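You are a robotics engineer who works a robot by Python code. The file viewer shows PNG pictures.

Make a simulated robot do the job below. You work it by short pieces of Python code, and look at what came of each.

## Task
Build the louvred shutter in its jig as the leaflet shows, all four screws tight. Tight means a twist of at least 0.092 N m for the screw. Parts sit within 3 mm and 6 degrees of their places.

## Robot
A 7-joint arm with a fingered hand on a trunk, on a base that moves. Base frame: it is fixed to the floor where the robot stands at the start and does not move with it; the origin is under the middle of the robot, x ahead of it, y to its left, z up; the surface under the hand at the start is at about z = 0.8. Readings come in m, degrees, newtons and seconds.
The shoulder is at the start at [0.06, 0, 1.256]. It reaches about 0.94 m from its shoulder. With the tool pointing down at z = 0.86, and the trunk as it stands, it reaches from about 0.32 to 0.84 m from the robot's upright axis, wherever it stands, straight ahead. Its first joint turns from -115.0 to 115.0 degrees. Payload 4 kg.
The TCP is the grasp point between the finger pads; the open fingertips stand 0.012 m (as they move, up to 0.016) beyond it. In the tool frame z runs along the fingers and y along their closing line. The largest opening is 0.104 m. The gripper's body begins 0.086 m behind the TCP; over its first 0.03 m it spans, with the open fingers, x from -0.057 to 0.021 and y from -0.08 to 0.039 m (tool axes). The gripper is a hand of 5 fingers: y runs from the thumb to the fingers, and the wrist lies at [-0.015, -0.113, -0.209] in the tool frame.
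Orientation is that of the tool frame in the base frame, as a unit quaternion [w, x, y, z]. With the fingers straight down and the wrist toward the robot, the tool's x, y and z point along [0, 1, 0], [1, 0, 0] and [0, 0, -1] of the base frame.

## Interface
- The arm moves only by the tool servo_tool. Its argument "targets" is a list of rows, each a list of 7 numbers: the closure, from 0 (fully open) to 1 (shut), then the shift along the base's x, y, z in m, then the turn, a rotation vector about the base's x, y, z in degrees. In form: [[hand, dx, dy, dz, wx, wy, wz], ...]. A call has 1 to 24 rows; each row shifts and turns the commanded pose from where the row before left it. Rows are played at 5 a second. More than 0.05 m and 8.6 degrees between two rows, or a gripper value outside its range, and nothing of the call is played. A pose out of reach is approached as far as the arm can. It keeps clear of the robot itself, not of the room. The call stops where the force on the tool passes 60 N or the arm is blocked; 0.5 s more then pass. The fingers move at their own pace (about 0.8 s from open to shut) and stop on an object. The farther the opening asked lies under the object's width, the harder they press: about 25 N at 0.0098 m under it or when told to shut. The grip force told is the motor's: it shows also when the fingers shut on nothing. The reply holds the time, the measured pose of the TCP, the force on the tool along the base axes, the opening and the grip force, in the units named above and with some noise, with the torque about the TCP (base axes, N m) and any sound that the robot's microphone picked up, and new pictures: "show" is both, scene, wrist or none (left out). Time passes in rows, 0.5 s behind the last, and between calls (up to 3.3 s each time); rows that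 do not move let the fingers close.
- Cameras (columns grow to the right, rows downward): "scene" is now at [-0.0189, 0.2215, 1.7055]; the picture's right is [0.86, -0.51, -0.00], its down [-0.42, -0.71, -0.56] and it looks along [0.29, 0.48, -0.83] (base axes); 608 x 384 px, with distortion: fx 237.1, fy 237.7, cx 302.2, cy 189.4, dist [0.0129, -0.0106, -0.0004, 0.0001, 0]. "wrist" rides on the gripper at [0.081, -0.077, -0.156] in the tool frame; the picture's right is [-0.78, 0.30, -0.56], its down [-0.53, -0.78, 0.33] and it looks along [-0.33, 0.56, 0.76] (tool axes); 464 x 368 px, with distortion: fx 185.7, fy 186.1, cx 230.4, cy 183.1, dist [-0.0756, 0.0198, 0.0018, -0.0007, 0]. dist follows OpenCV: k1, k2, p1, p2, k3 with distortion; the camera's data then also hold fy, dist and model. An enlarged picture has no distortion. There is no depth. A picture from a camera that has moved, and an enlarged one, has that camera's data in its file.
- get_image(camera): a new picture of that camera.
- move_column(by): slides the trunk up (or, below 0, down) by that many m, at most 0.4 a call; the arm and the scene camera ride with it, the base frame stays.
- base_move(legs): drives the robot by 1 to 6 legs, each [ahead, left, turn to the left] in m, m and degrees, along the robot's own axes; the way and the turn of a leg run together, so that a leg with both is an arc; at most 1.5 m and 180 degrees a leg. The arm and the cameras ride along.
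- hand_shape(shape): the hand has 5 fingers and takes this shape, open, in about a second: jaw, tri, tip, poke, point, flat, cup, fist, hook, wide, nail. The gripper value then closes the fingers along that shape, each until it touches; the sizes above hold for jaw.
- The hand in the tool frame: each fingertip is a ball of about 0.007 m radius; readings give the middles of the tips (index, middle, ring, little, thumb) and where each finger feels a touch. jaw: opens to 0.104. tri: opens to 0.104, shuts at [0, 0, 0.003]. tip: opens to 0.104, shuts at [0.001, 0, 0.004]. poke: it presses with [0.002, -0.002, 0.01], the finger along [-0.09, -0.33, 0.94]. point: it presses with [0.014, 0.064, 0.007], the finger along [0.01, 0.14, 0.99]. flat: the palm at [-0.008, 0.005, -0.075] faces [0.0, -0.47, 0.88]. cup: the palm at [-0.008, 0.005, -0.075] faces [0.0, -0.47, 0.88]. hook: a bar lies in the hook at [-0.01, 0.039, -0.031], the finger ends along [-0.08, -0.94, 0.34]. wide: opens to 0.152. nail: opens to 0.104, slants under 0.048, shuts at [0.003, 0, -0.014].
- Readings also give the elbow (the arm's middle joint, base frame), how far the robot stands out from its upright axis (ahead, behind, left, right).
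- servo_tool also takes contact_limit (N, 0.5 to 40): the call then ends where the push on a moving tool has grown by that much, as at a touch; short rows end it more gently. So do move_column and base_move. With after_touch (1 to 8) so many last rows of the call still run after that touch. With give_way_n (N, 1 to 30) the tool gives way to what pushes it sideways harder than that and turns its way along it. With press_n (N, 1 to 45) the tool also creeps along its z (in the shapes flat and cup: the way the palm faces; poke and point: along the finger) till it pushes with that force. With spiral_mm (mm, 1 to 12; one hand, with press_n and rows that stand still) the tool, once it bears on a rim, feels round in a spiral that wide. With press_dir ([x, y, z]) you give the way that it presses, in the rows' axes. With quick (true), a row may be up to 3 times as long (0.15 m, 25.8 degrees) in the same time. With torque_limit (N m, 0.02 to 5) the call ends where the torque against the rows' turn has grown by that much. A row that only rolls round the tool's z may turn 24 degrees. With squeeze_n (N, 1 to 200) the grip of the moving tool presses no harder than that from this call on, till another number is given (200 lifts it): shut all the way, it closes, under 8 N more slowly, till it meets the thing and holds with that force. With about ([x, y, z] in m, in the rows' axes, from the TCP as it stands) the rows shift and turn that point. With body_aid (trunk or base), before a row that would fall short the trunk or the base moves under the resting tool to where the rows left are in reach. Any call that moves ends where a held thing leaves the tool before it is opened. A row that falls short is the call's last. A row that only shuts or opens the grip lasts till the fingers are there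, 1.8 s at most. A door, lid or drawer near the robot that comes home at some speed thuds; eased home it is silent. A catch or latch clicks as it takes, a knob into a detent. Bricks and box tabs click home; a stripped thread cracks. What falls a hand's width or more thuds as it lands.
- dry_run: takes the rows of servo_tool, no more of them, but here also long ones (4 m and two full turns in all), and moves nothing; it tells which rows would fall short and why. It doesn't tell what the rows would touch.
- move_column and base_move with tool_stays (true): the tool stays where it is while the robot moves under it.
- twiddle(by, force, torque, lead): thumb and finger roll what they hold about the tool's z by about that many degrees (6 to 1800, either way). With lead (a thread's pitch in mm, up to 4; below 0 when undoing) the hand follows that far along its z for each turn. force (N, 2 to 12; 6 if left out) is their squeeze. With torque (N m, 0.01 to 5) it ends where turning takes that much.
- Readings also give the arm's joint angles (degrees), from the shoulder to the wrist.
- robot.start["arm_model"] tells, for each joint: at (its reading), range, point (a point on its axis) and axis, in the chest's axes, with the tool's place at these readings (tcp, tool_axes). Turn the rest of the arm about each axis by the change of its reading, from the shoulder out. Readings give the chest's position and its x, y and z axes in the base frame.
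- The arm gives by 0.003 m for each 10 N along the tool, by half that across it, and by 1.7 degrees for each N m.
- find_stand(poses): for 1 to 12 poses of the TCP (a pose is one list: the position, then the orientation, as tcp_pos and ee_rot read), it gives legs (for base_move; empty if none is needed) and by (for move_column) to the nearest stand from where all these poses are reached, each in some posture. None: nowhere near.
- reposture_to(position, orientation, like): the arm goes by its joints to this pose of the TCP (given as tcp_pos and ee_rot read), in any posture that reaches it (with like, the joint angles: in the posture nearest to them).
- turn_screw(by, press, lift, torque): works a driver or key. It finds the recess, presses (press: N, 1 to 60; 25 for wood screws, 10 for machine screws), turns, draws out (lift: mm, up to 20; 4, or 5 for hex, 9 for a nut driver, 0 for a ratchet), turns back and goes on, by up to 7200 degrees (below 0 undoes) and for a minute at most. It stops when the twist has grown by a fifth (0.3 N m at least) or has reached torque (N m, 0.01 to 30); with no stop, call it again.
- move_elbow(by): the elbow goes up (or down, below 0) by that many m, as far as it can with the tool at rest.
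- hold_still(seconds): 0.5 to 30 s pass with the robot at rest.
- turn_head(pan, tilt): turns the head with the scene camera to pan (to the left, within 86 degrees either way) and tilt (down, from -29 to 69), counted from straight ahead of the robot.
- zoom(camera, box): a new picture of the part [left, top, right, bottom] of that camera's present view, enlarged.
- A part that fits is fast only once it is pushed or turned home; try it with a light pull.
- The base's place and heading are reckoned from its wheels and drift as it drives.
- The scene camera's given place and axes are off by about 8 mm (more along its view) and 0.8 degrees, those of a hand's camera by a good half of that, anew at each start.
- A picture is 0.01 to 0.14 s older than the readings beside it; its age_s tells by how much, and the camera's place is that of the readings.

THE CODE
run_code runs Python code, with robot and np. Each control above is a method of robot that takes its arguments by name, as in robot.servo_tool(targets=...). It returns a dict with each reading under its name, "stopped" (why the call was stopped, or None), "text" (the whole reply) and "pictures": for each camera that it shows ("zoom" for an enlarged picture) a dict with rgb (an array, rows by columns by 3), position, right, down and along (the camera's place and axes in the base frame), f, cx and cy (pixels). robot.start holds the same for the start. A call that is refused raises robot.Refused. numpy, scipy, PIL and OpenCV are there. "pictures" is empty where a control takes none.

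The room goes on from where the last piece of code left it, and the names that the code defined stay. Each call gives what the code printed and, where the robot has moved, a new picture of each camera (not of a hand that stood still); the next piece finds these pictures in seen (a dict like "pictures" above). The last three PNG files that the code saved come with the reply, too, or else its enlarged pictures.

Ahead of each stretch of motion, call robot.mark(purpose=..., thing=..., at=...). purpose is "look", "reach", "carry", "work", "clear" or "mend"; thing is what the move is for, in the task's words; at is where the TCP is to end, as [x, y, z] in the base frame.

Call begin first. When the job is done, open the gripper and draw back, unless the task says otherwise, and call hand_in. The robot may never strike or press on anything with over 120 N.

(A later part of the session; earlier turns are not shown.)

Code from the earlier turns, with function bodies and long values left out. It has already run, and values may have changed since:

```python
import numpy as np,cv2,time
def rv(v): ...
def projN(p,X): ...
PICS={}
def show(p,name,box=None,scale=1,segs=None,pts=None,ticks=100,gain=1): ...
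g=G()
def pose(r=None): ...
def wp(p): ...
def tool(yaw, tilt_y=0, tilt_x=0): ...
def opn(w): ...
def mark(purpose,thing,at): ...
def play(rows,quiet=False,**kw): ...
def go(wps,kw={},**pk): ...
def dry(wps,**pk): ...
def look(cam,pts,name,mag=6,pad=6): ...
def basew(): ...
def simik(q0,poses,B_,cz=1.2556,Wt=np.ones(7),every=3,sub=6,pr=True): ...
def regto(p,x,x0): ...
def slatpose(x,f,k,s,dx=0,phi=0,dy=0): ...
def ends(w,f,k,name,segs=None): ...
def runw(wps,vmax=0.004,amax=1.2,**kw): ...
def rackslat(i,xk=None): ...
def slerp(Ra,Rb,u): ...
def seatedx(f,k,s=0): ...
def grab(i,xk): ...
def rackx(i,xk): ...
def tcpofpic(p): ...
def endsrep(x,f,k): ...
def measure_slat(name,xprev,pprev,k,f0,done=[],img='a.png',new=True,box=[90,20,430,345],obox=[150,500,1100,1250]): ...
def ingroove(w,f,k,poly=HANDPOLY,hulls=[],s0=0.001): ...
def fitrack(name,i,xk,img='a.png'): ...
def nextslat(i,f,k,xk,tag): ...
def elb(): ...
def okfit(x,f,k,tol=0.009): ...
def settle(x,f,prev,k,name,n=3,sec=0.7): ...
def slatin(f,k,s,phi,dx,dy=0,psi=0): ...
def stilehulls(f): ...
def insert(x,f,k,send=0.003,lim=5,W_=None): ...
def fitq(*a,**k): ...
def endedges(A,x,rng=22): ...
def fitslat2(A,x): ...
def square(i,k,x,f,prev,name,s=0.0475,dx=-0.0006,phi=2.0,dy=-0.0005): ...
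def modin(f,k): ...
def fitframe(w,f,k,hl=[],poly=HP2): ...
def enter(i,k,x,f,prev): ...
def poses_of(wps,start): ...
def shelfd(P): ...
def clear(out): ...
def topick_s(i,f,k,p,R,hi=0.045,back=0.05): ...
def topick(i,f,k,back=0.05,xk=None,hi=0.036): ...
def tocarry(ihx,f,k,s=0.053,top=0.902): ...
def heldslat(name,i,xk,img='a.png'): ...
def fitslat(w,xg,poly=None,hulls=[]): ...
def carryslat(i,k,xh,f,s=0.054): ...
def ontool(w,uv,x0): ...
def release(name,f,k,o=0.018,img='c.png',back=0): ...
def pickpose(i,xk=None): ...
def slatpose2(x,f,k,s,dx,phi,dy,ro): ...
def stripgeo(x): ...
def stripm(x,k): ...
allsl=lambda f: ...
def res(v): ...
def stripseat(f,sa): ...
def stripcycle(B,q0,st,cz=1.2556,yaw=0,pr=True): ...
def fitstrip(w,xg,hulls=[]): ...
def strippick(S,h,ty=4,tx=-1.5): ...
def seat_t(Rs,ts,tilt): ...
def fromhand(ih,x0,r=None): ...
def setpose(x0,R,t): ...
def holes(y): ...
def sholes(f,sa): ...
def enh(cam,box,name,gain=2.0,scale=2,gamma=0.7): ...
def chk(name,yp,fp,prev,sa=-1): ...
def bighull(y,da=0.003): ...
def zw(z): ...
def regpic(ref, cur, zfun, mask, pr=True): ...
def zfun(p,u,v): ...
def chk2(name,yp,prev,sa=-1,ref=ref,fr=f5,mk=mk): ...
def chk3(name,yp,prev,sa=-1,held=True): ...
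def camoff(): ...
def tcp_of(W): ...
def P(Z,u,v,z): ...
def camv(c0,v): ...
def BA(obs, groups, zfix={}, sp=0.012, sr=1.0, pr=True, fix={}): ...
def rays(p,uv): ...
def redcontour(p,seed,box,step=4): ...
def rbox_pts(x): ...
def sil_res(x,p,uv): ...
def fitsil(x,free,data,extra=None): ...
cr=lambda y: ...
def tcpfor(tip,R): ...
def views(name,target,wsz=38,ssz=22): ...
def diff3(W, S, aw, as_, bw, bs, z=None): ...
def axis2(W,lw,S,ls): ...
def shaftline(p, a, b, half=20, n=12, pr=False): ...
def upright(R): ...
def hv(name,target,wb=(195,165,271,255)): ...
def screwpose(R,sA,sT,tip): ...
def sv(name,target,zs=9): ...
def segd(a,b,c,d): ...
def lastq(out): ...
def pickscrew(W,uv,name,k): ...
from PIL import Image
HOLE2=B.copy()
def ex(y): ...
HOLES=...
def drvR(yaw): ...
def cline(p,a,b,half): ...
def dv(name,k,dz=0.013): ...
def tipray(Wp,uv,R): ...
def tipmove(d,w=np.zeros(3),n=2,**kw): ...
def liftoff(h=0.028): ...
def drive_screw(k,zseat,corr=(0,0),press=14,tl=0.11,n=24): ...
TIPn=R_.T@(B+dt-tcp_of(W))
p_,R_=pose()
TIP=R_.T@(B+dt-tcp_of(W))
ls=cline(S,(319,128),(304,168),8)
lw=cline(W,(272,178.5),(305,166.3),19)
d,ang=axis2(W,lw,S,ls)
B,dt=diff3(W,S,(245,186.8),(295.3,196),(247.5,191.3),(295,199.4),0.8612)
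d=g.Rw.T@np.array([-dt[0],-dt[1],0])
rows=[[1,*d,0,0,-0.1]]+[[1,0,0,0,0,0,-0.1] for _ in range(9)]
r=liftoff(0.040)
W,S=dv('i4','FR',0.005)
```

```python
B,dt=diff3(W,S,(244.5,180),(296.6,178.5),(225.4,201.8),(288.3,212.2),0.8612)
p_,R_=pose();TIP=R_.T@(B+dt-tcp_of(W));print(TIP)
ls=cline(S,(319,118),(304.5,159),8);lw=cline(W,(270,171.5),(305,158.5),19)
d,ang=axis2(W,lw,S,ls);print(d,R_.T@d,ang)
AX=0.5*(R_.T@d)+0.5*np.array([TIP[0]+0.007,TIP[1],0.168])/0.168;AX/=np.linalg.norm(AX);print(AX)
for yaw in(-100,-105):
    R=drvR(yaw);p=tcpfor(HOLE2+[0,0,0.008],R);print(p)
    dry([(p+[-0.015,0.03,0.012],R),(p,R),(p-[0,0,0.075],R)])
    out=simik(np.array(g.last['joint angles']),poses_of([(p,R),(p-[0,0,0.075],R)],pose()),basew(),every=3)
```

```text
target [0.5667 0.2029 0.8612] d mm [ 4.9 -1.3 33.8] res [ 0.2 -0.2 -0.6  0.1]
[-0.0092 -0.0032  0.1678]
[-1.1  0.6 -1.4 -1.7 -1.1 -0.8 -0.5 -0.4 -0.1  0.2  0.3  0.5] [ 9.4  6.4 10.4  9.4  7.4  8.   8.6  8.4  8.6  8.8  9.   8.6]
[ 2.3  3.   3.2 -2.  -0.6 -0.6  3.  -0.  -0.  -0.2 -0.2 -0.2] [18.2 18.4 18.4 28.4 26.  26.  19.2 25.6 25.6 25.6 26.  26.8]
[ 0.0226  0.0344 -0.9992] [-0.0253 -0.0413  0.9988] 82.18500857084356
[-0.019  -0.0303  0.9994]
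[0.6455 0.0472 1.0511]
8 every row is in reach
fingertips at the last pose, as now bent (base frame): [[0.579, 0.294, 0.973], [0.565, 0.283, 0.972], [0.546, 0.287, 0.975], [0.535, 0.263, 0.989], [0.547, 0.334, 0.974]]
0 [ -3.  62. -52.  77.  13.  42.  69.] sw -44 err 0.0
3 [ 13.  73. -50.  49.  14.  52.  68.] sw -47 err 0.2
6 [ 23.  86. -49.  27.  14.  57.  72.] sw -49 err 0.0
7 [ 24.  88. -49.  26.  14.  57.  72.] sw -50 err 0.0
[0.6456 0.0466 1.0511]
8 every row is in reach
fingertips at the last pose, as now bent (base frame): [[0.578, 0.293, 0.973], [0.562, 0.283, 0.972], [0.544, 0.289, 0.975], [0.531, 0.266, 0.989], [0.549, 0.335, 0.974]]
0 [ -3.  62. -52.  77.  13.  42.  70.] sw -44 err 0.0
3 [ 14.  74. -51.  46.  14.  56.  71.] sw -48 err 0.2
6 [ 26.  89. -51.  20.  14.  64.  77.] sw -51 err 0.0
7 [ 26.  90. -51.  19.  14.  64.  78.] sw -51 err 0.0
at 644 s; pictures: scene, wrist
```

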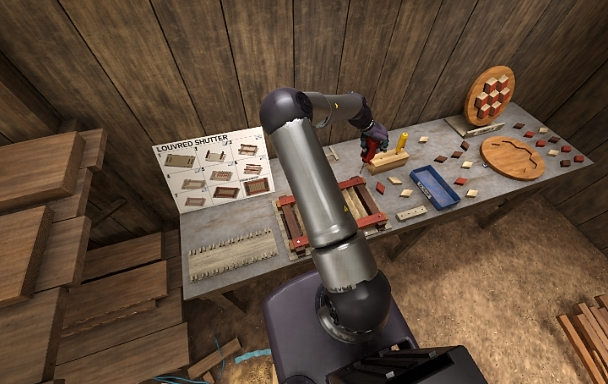

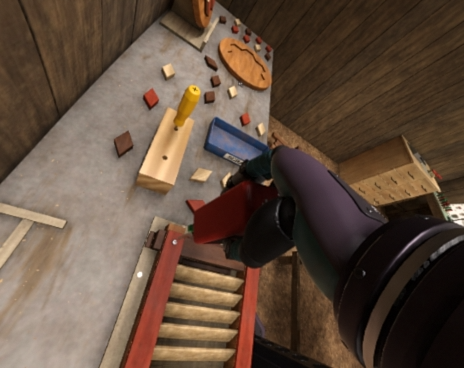

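```python
R=drvR(-100);p=tcpfor(HOLE2+[0,0,0.008],R)
mark('carry','electric driver',p-[0,0,0.075])
r=go([(p+[-0.015,0.03,0.012],R),(p,R)],vmax=0.032,ease=3)
def bv(name):
    W,S=views(name,HOLE2)
    show(W,'a.png',box=[180,130,330,240],scale=7,gain=1.3,ticks=10);show(S,'b.png',box=[260,110,350,225],scale=8,gain=1.2,ticks=10)
    return W,S
W,S=bv('j1');print(tcp_of(W))
```

```text
t 646.0 p [0.6472 0.0464 1.0504] y [-0.177 -0.984  0.027] z [ 0.014 -0.029 -0.999] F [ 0.3  0.4 -3.6] M [-0.01 -0.02 -0.01] open 0.0358 grip 14.4 q [22.1, 79.4, -48.8, 31.6, 13.4, 59.3, 68.0] | stop: None | touch: [[0.0044, 0.0179, 0.0024], [-0.0116, 0.0251, 0.0045], [-0.0218, 0.0172, 0.0019], -, [-0.0128, -0.0203, 0.0013]] ; joints allow a turn about the tool's z of: [10.0, -110.0]
[0.6467 0.0466 1.0495]
at 646 s; pictures: scene, wrist, a.png, b.png
```

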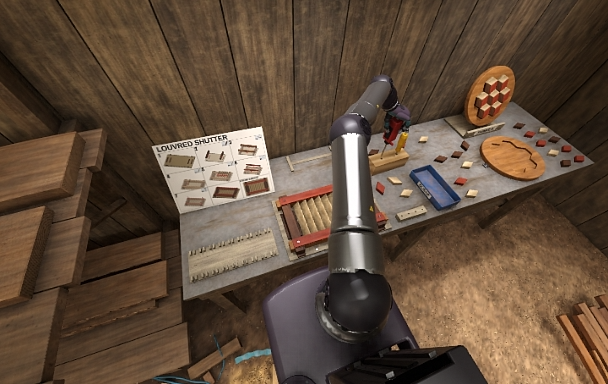

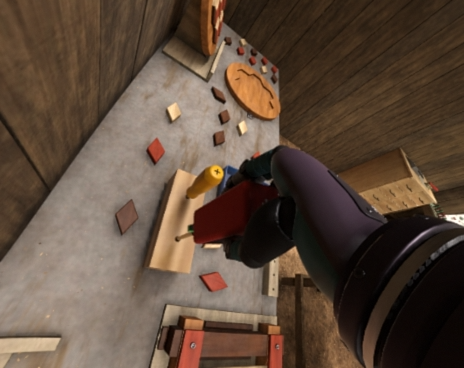

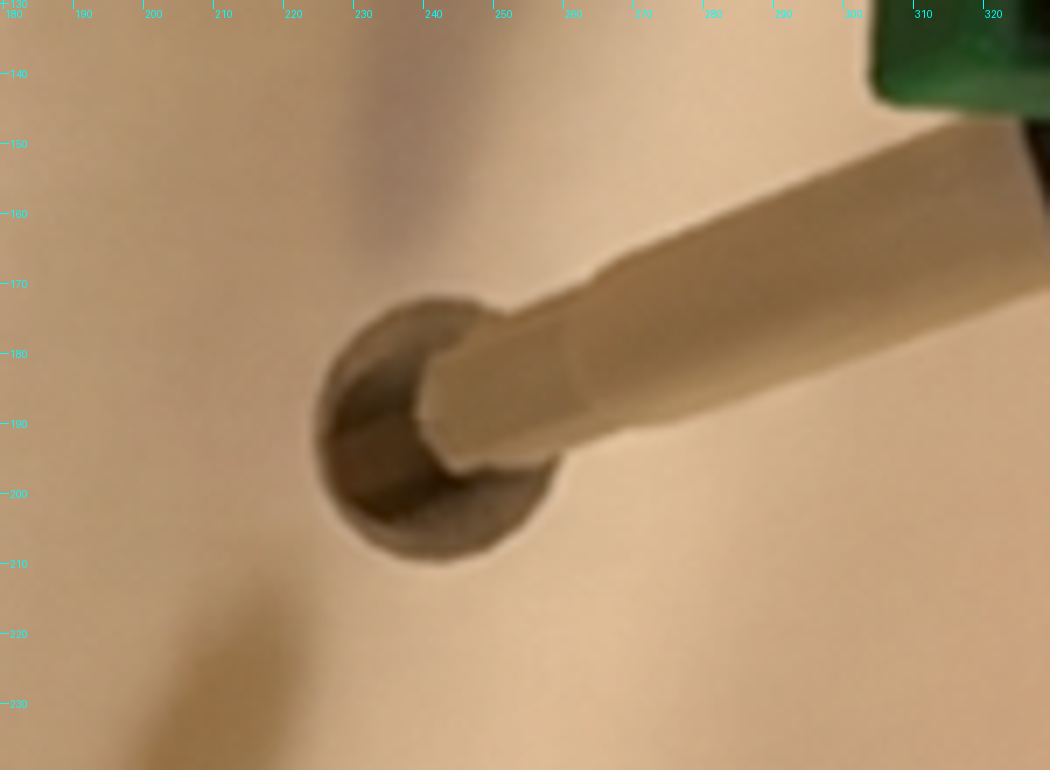

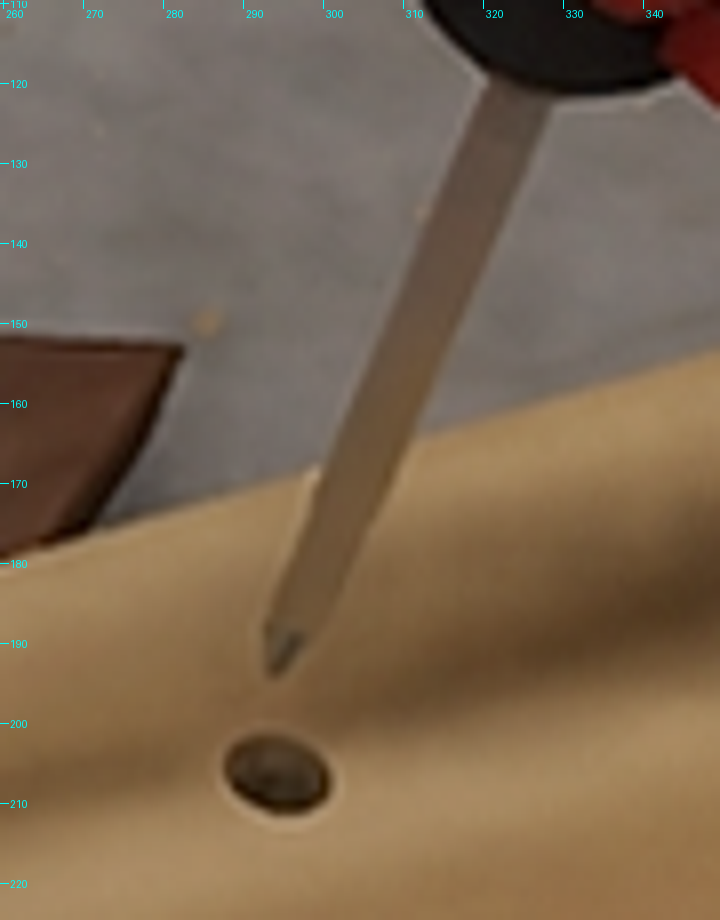

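```python
B,dt=diff3(W,S,(242,189),(293.7,194.3),(242.3,190.8),(294.2,206.2),0.8751)
p_,R_=pose();TIP=R_.T@(B+dt-tcp_of(W));print(TIP)
ls=cline(S,(323,125),(305,168),8);lw=cline(W,(272,177.7),(312,162.5),19)
d,ang=axis2(W,lw,S,ls);print(d,R_.T@d,ang)
```

```text
target [0.6398 0.0462 0.8751] d mm [ 3.4  1.8 10.9] res [-0.   0.   0.1 -0. ]
[-0.0068 -0.0052  0.1634]
[0.  0.1 0.2 0.1 0.2 0.2 0.1 0.2 0.3 0.3 0.2 0.2] [8.8 9.  8.8 9.  8.8 8.8 8.6 8.4 8.6 8.6 8.8 8.8]
[0.3 0.4 0.4 0.4 0.3 0.3 0.3 0.4 0.3 0.3 0.3 0.3] [25.  25.2 25.6 25.6 25.8 26.2 26.2 26.4 26.6 26.6 26.6 27. ]
[ 0.0196  0.0023 -0.9998] [ 0.0001 -0.0324  0.9995] 81.20911280828705
at 646 s; pictures: none, as the robot has not moved
```

```python
w=np.array([0,0.6,0]);R2=rv(w)@R_
dp=np.array([-dt[0],-dt[1],-0.005])+R_@TIP-R2@TIP
rows=[[1,*(g.Rw.T@(dp*k)),*(g.Rw.T@(w*k))] for k in (0.6,0.4)]+[[1,0,0,-0.005,0,0,0]]*15
r=play(rows,contact_limit=4)
W,S=bv('j2');print(tcp_of(W))
look('scene',np.array([[0.64,0.046,1.03],[0.64,0.046,0.86]]),'j2sb',6,pad=10);show(wp(PICS['j2sb']),'c.png',scale=2,gain=1.2,ticks=20)
```

```text
t 650.3 p [0.6454 0.0426 0.973 ] y [-0.175 -0.984  0.033] z [ 0.002 -0.034 -0.999] F [ 0.5  0.3 -0.8] M [ 0.    0.   -0.02] open 0.0365 grip 15.0 q [23.5, 87.2, -48.5, 27.9, 12.8, 56.2, 72.3] | stop: stopped in row 17: the force on the tool changed by as much as was asked; the commanded pose now lies on the row's line, as far along as the tool got | touch: [[0.0051, 0.0178, 0.0034], [-0.0115, 0.0246, 0.0049], [-0.0223, 0.0183, 0.0007], -, [-0.0131, -0.0198, 0.0008]] ; joints allow a turn about the tool's z of: [10.0, -110.0] ; stopped in row 17: the force on the tool changed by as much as was asked; the commanded pose now lies on the row's line, as far along as the tool got
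[0.646  0.0443 0.9748]
at 650 s; pictures: scene, wrist, a.png, b.png, c.png
```

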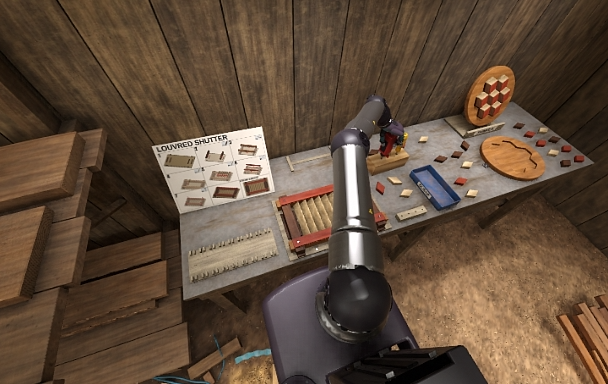

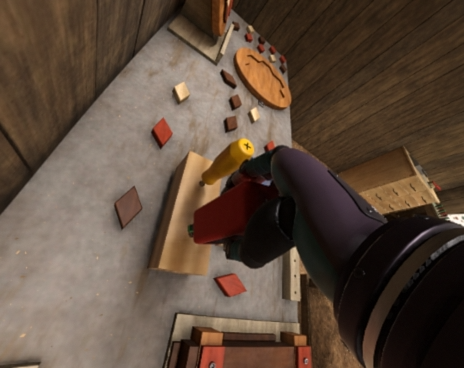

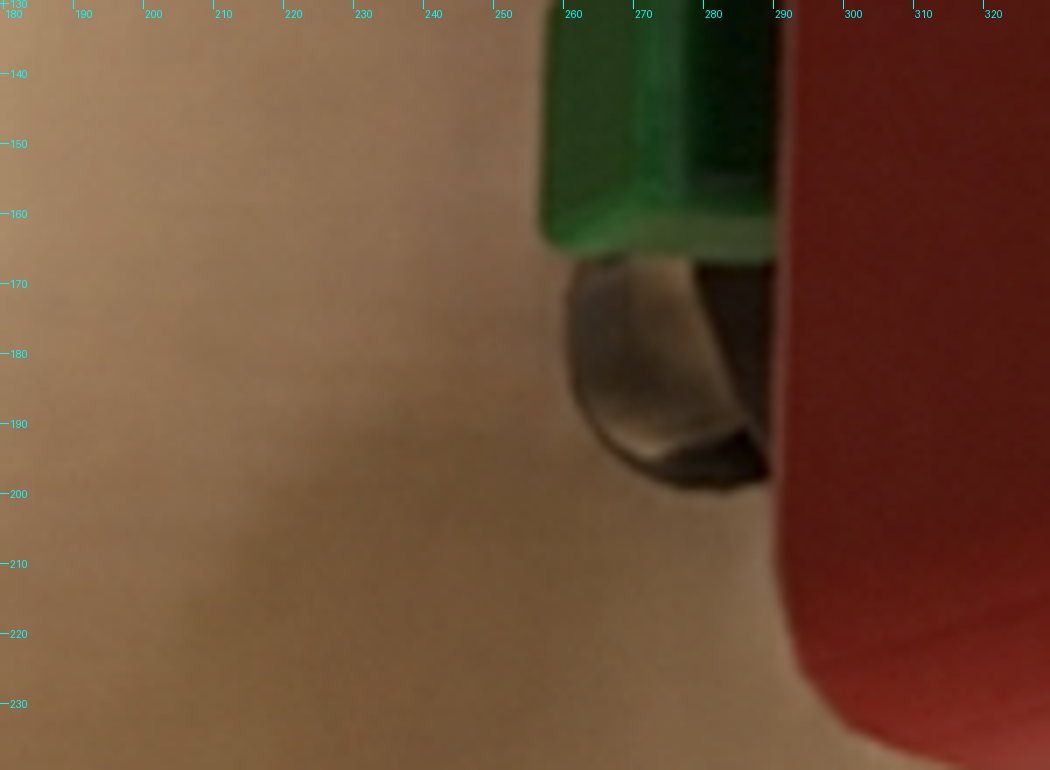

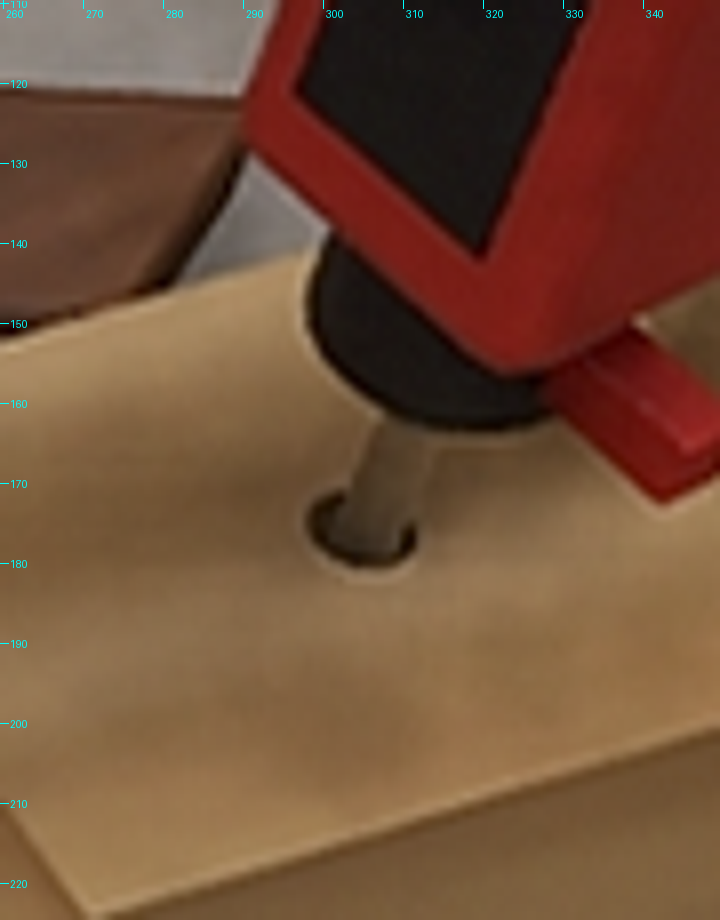

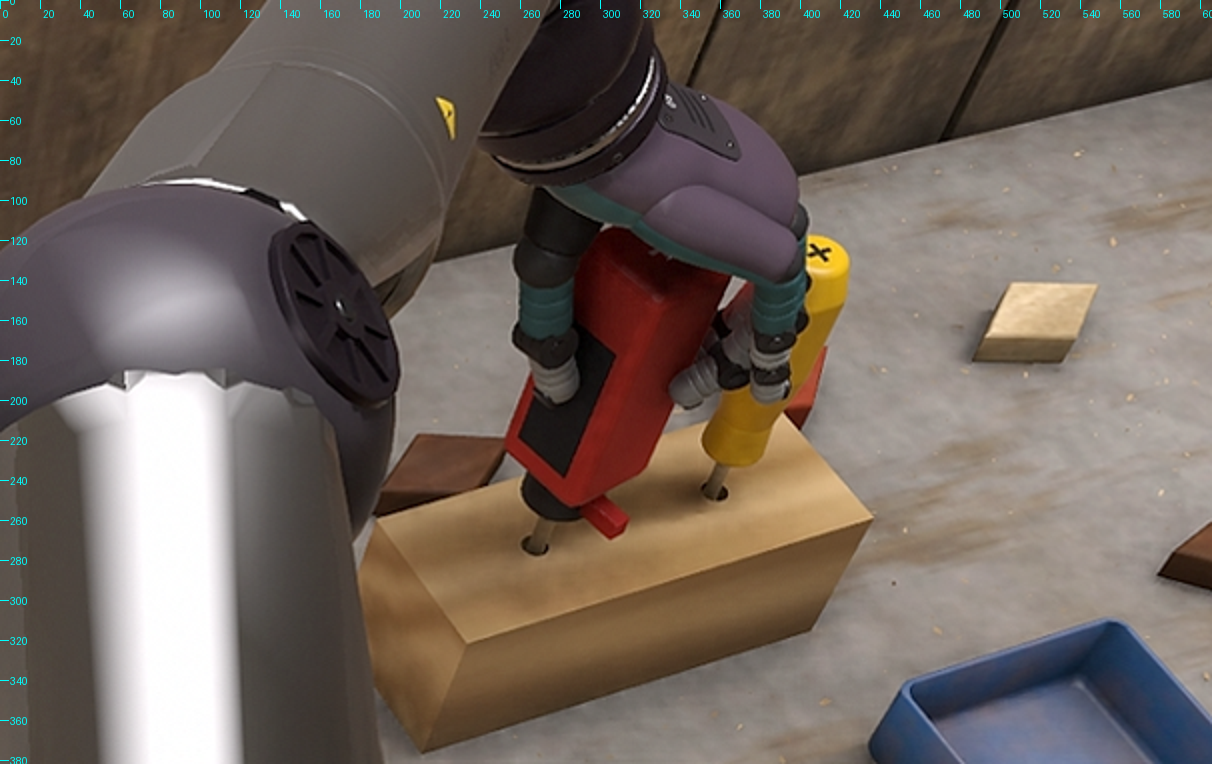

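```python
mark('clear','electric driver',pose()[0]+[0,0,0.10])
g.grip=opn(0.064)
r=play([[g.grip,0,0,0,0,0,0]])
print(r['fingertips'])
if all(t is None for t in r.get('touch',[None]) or [None]):
    d=g.Rw.T@np.array([-0.002,0.002,0])
    r=play([[g.grip,*(d*0.5+[0,0,0.01]),0,0,0],[g.grip,*(d*0.5+[0,0,0.02]),0,0,0]]+[[g.grip,0,0,z,0,0,0] for z in(0.028,0.028,0.016)])
look('scene',np.array([[0.64,0.046,1.03],[0.64,0.046,0.86]]),'j3sb',6,pad=10);show(wp(PICS['j3sb']),'a.png',scale=2,gain=1.2,ticks=20)
look('wrist',np.array([[0.64,0.046,1.04],[0.64,0.046,0.87]]),'j3w',3,pad=40);W=wp(PICS['j3w']);show(W,'b.png',scale=2,gain=1.2,ticks=20)
```

```text
t 652.6 p [0.6451 0.0454 0.9754] y [-0.173 -0.984  0.035] z [ 0.003 -0.037 -0.999] F [ 0.2  0.6 -0.9] M [-0.01  0.05 -0.03] open 0.0622 grip 0.0 q [23.1, 86.9, -48.5, 28.8, 12.8, 55.7, 72.2] | stop: None | mean force: [0.17, -0.01, -0.01] ; joints allow a turn about the tool's z of: [10.0, -110.0]
[[0.0056, 0.0392, 0.0038], [-0.0113, 0.0389, 0.0045], [-0.0267, 0.0404, 0.0004], [-0.0426, 0.0407, -0.0121], [-0.001, -0.0395, 0.0024]]
t 654.1 p [0.6421 0.0468 1.0772] y [-0.177 -0.984  0.033] z [ 0.002 -0.034 -0.999] F [ 0.4 -0.2  0.6] M [0.03 0.03 0.03] open 0.0622 grip 0.0 q [21.6, 76.4, -48.2, 33.1, 11.7, 60.5, 66.8] | stop: None | joints allow a turn about the tool's z of: [10.0, -110.0]
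at 654 s; pictures: scene, wrist, a.png, b.png
```

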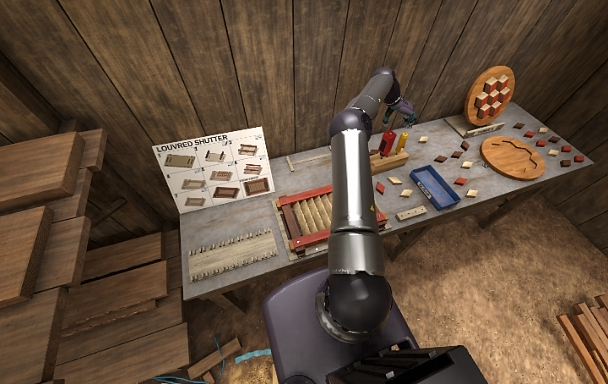

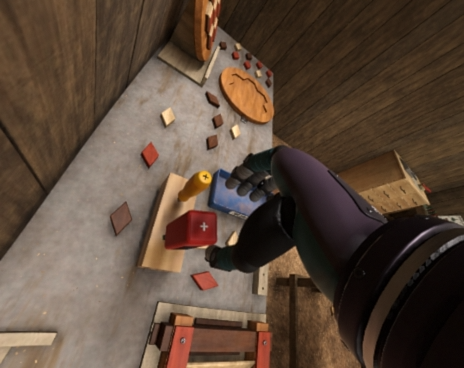

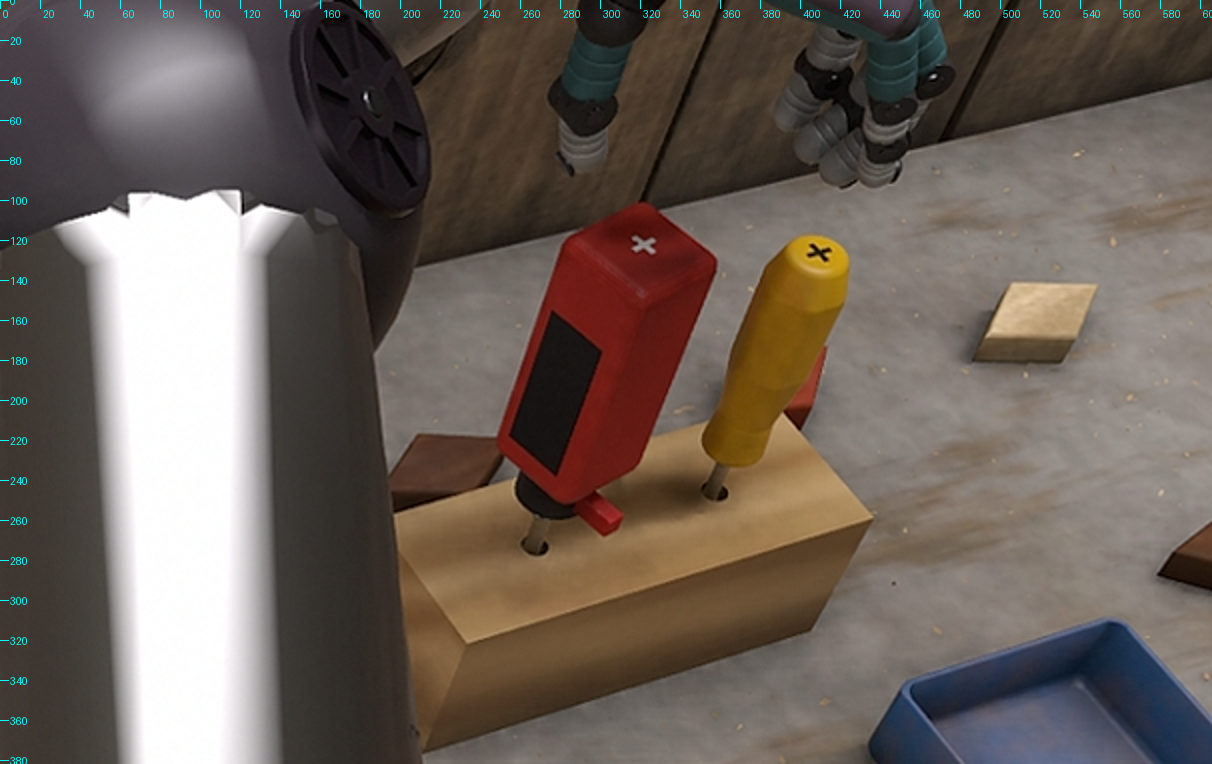

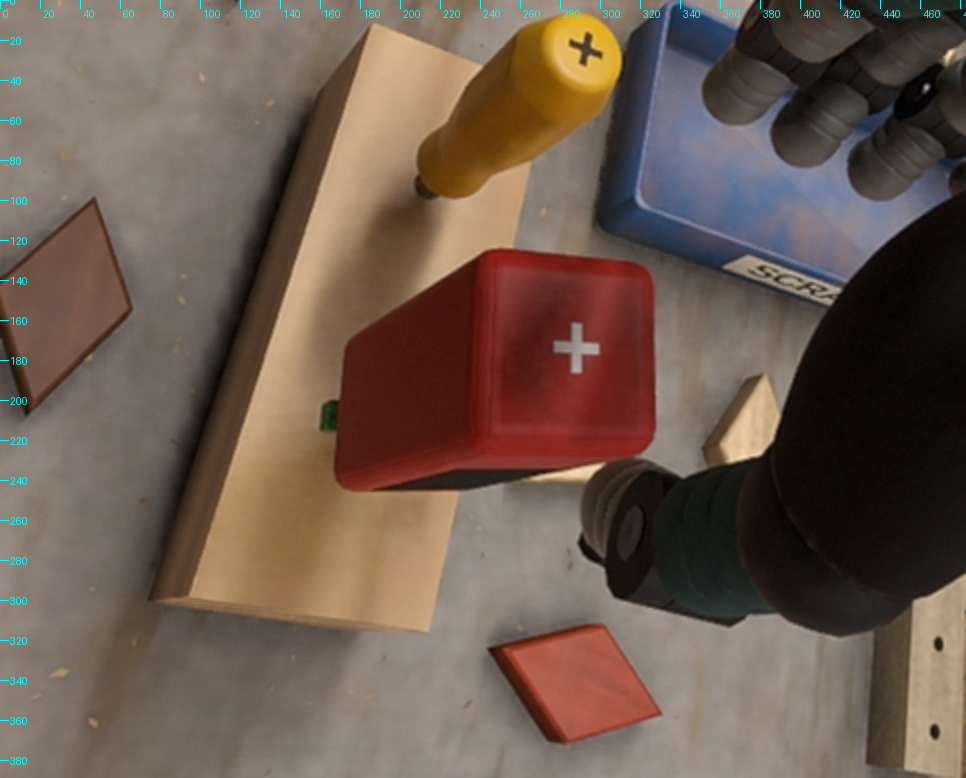

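```python
Rf=tool(-100,0,0);pf=np.array([0.45,0.62,1.10])
wps=[(np.array([0.58,0.16,1.11]),Rf,0.0),(pf,Rf,0.0)]
out=simik(np.array(g.last['joint angles']),poses_of(wps,pose()),basew(),every=4);print(clear(out),out[-1][3].round(3))
dry(wps)
```

```text
0 [ 20.  75. -48.  36.  12.  60.  67.] sw -46 err 0.0
4 [ -5.  56. -53.  78.   8.  48.  69.] sw -42 err 0.1
8 [-34.  49. -60. 100.   6.  48.  83.] sw -42 err 0.1
12 [-62.  48. -63. 107.   7.  58. 100.] sw -42 err 0.1
15 [-73.  48. -62. 106.   9.  65. 109.] sw -42 err 0.0
[0.316 0.299] [[0.083 0.542 1.156]
 [0.083 0.541 1.256]
 [0.106 0.616 1.326]
 [0.16  0.791 1.489]
 [0.254 0.773 1.431]
 [0.455 0.734 1.309]
 [0.448 0.693 1.253]]
16 every row is in reach
fingertips at the last pose, as now bent (base frame): [[0.165, 0.716, 1.095], [0.148, 0.712, 1.095], [0.133, 0.707, 1.099], [0.118, 0.702, 1.111], [0.138, 0.791, 1.097]]
at 654 s; pictures: scene, wrist
```

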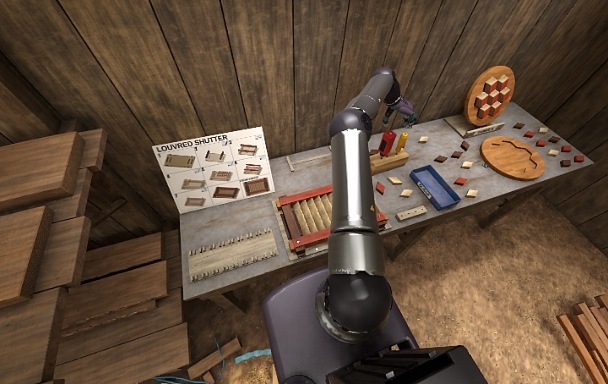

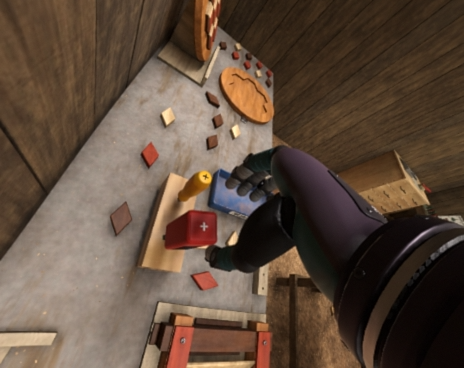

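```python
pf=np.array([0.44,0.60,1.06])
mark('clear','louvred shutter',pf)
r=go([(np.array([0.59,0.15,1.10]),Rf,opn(0.075)),(pf,Rf,0.0)])
C=np.array([[0.36,0.17,0.857],[0.59,0.17,0.857],[0.59,0.59,0.857],[0.36,0.59,0.857]])
look('scene',C,'z1s',5,pad=8);S=wp(PICS['z1s']);show(S,'a.png',scale=2,gain=1.2,ticks=40)
look('wrist',C,'z1w',2,pad=8);W=wp(PICS['z1w']);show(W,'b.png',scale=2,gain=1.2,ticks=40)
look('scene',np.array([[0.668,0.575,0.803],[0.77,0.57,1.10],[0.668,1.0,0.803],[0.77,1.0,1.10]]),'z1l',4,pad=8);show(wp(PICS['z1l']),'c.png',scale=2,ticks=40)
```

```text
t 658.8 p [0.4406 0.6002 1.0589] y [-0.173 -0.985 -0.   ] z [-0.002  0.001 -1.   ] F [ 0.8 -0.6 -0.3] M [0.   0.01 0.01] open 0.0963 grip 0.2 q [-71.1, 51.7, -59.9, 111.3, 12.5, 57.0, 108.0] | stop: None | joints allow a turn about the tool's z of: [120.0, -360.0]
at 663 s; pictures: scene, wrist, a.png, b.png, c.png
```

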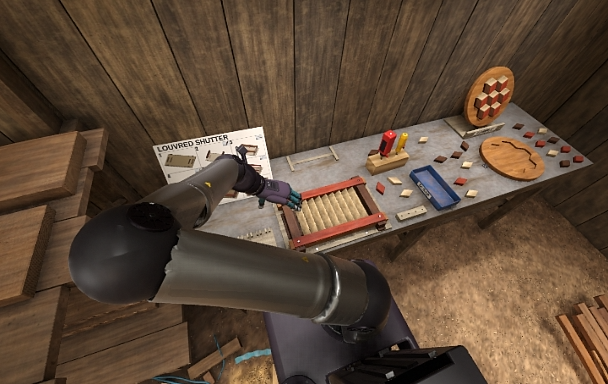

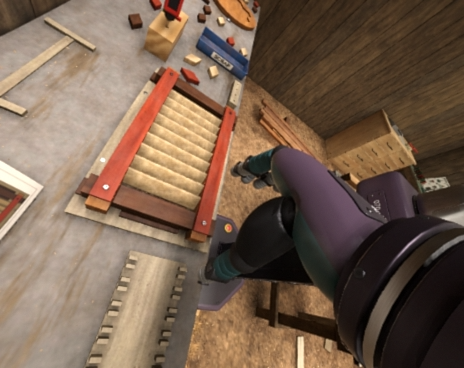

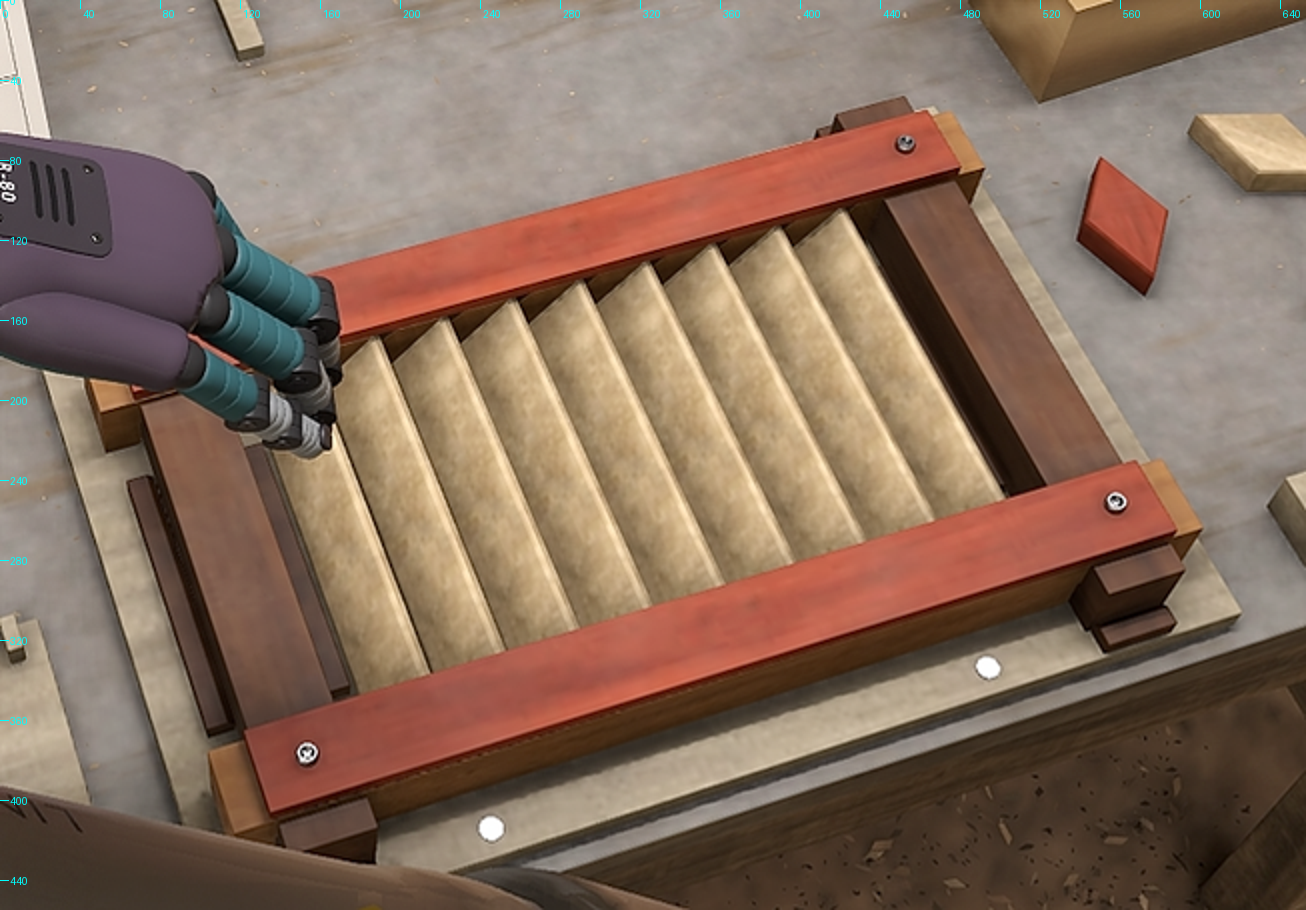

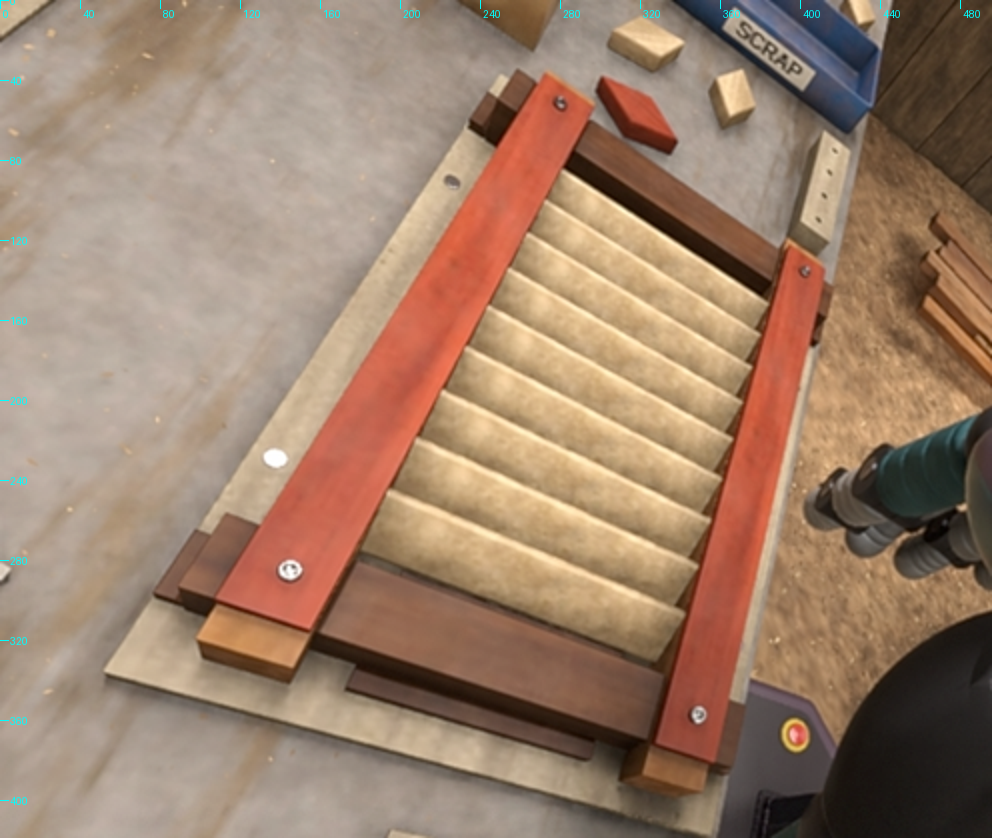

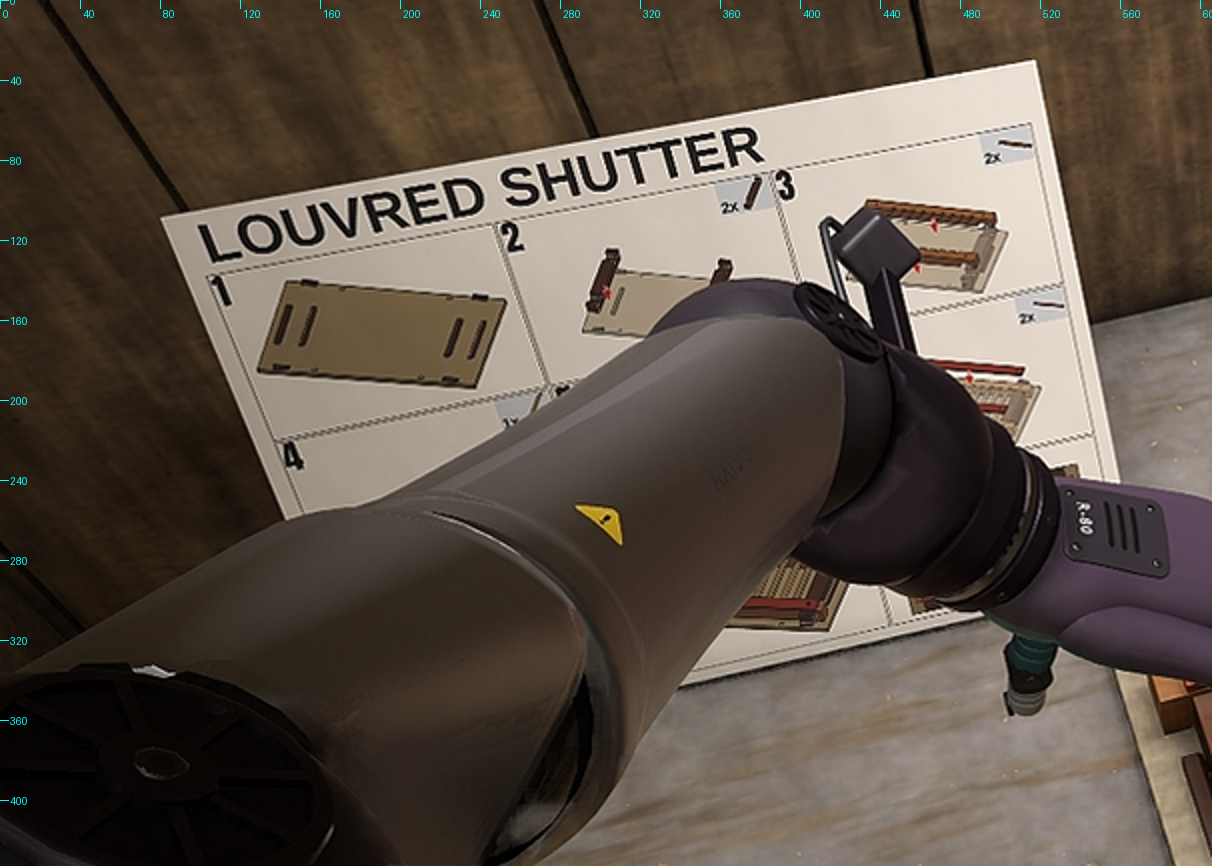

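```python
ims=[]
for k in ('FL','FR','NL','NR'):
    look('wrist',np.array([HOLES[k]]),'z2'+k,6,pad=15);P_=wp(PICS['z2'+k]);c=projN(P_,HOLES[k][None])[0]
    x0,y0=int(max(0,c[0]-70)),int(max(0,c[1]-70))
    ims.append(np.array(Image.fromarray(P_['rgb'][y0:y0+140,x0:x0+140]).resize((480,480),Image.BICUBIC)))
Image.fromarray(np.vstack([np.hstack(ims[:2]),np.hstack(ims[2:])])).save('a.png')
```

```text
at 667 s; pictures: a.png
```

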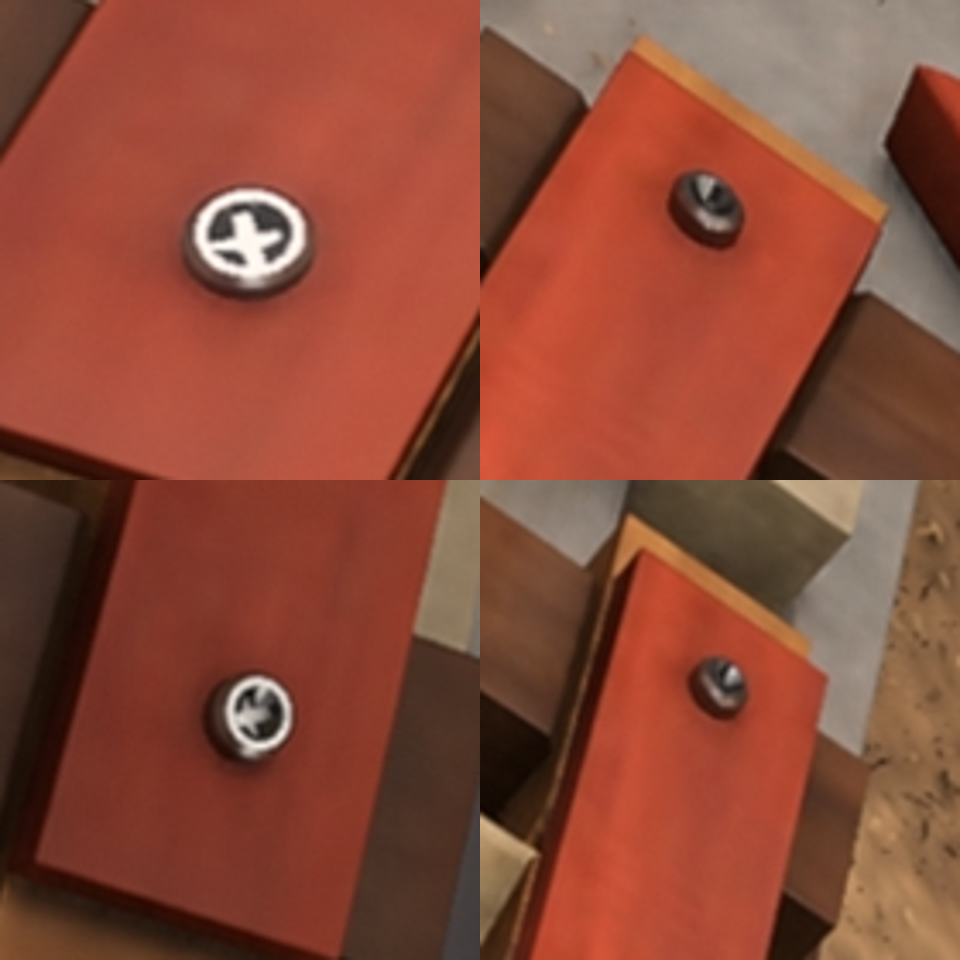

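Request:
hand_in()

```text
Handed in.
```

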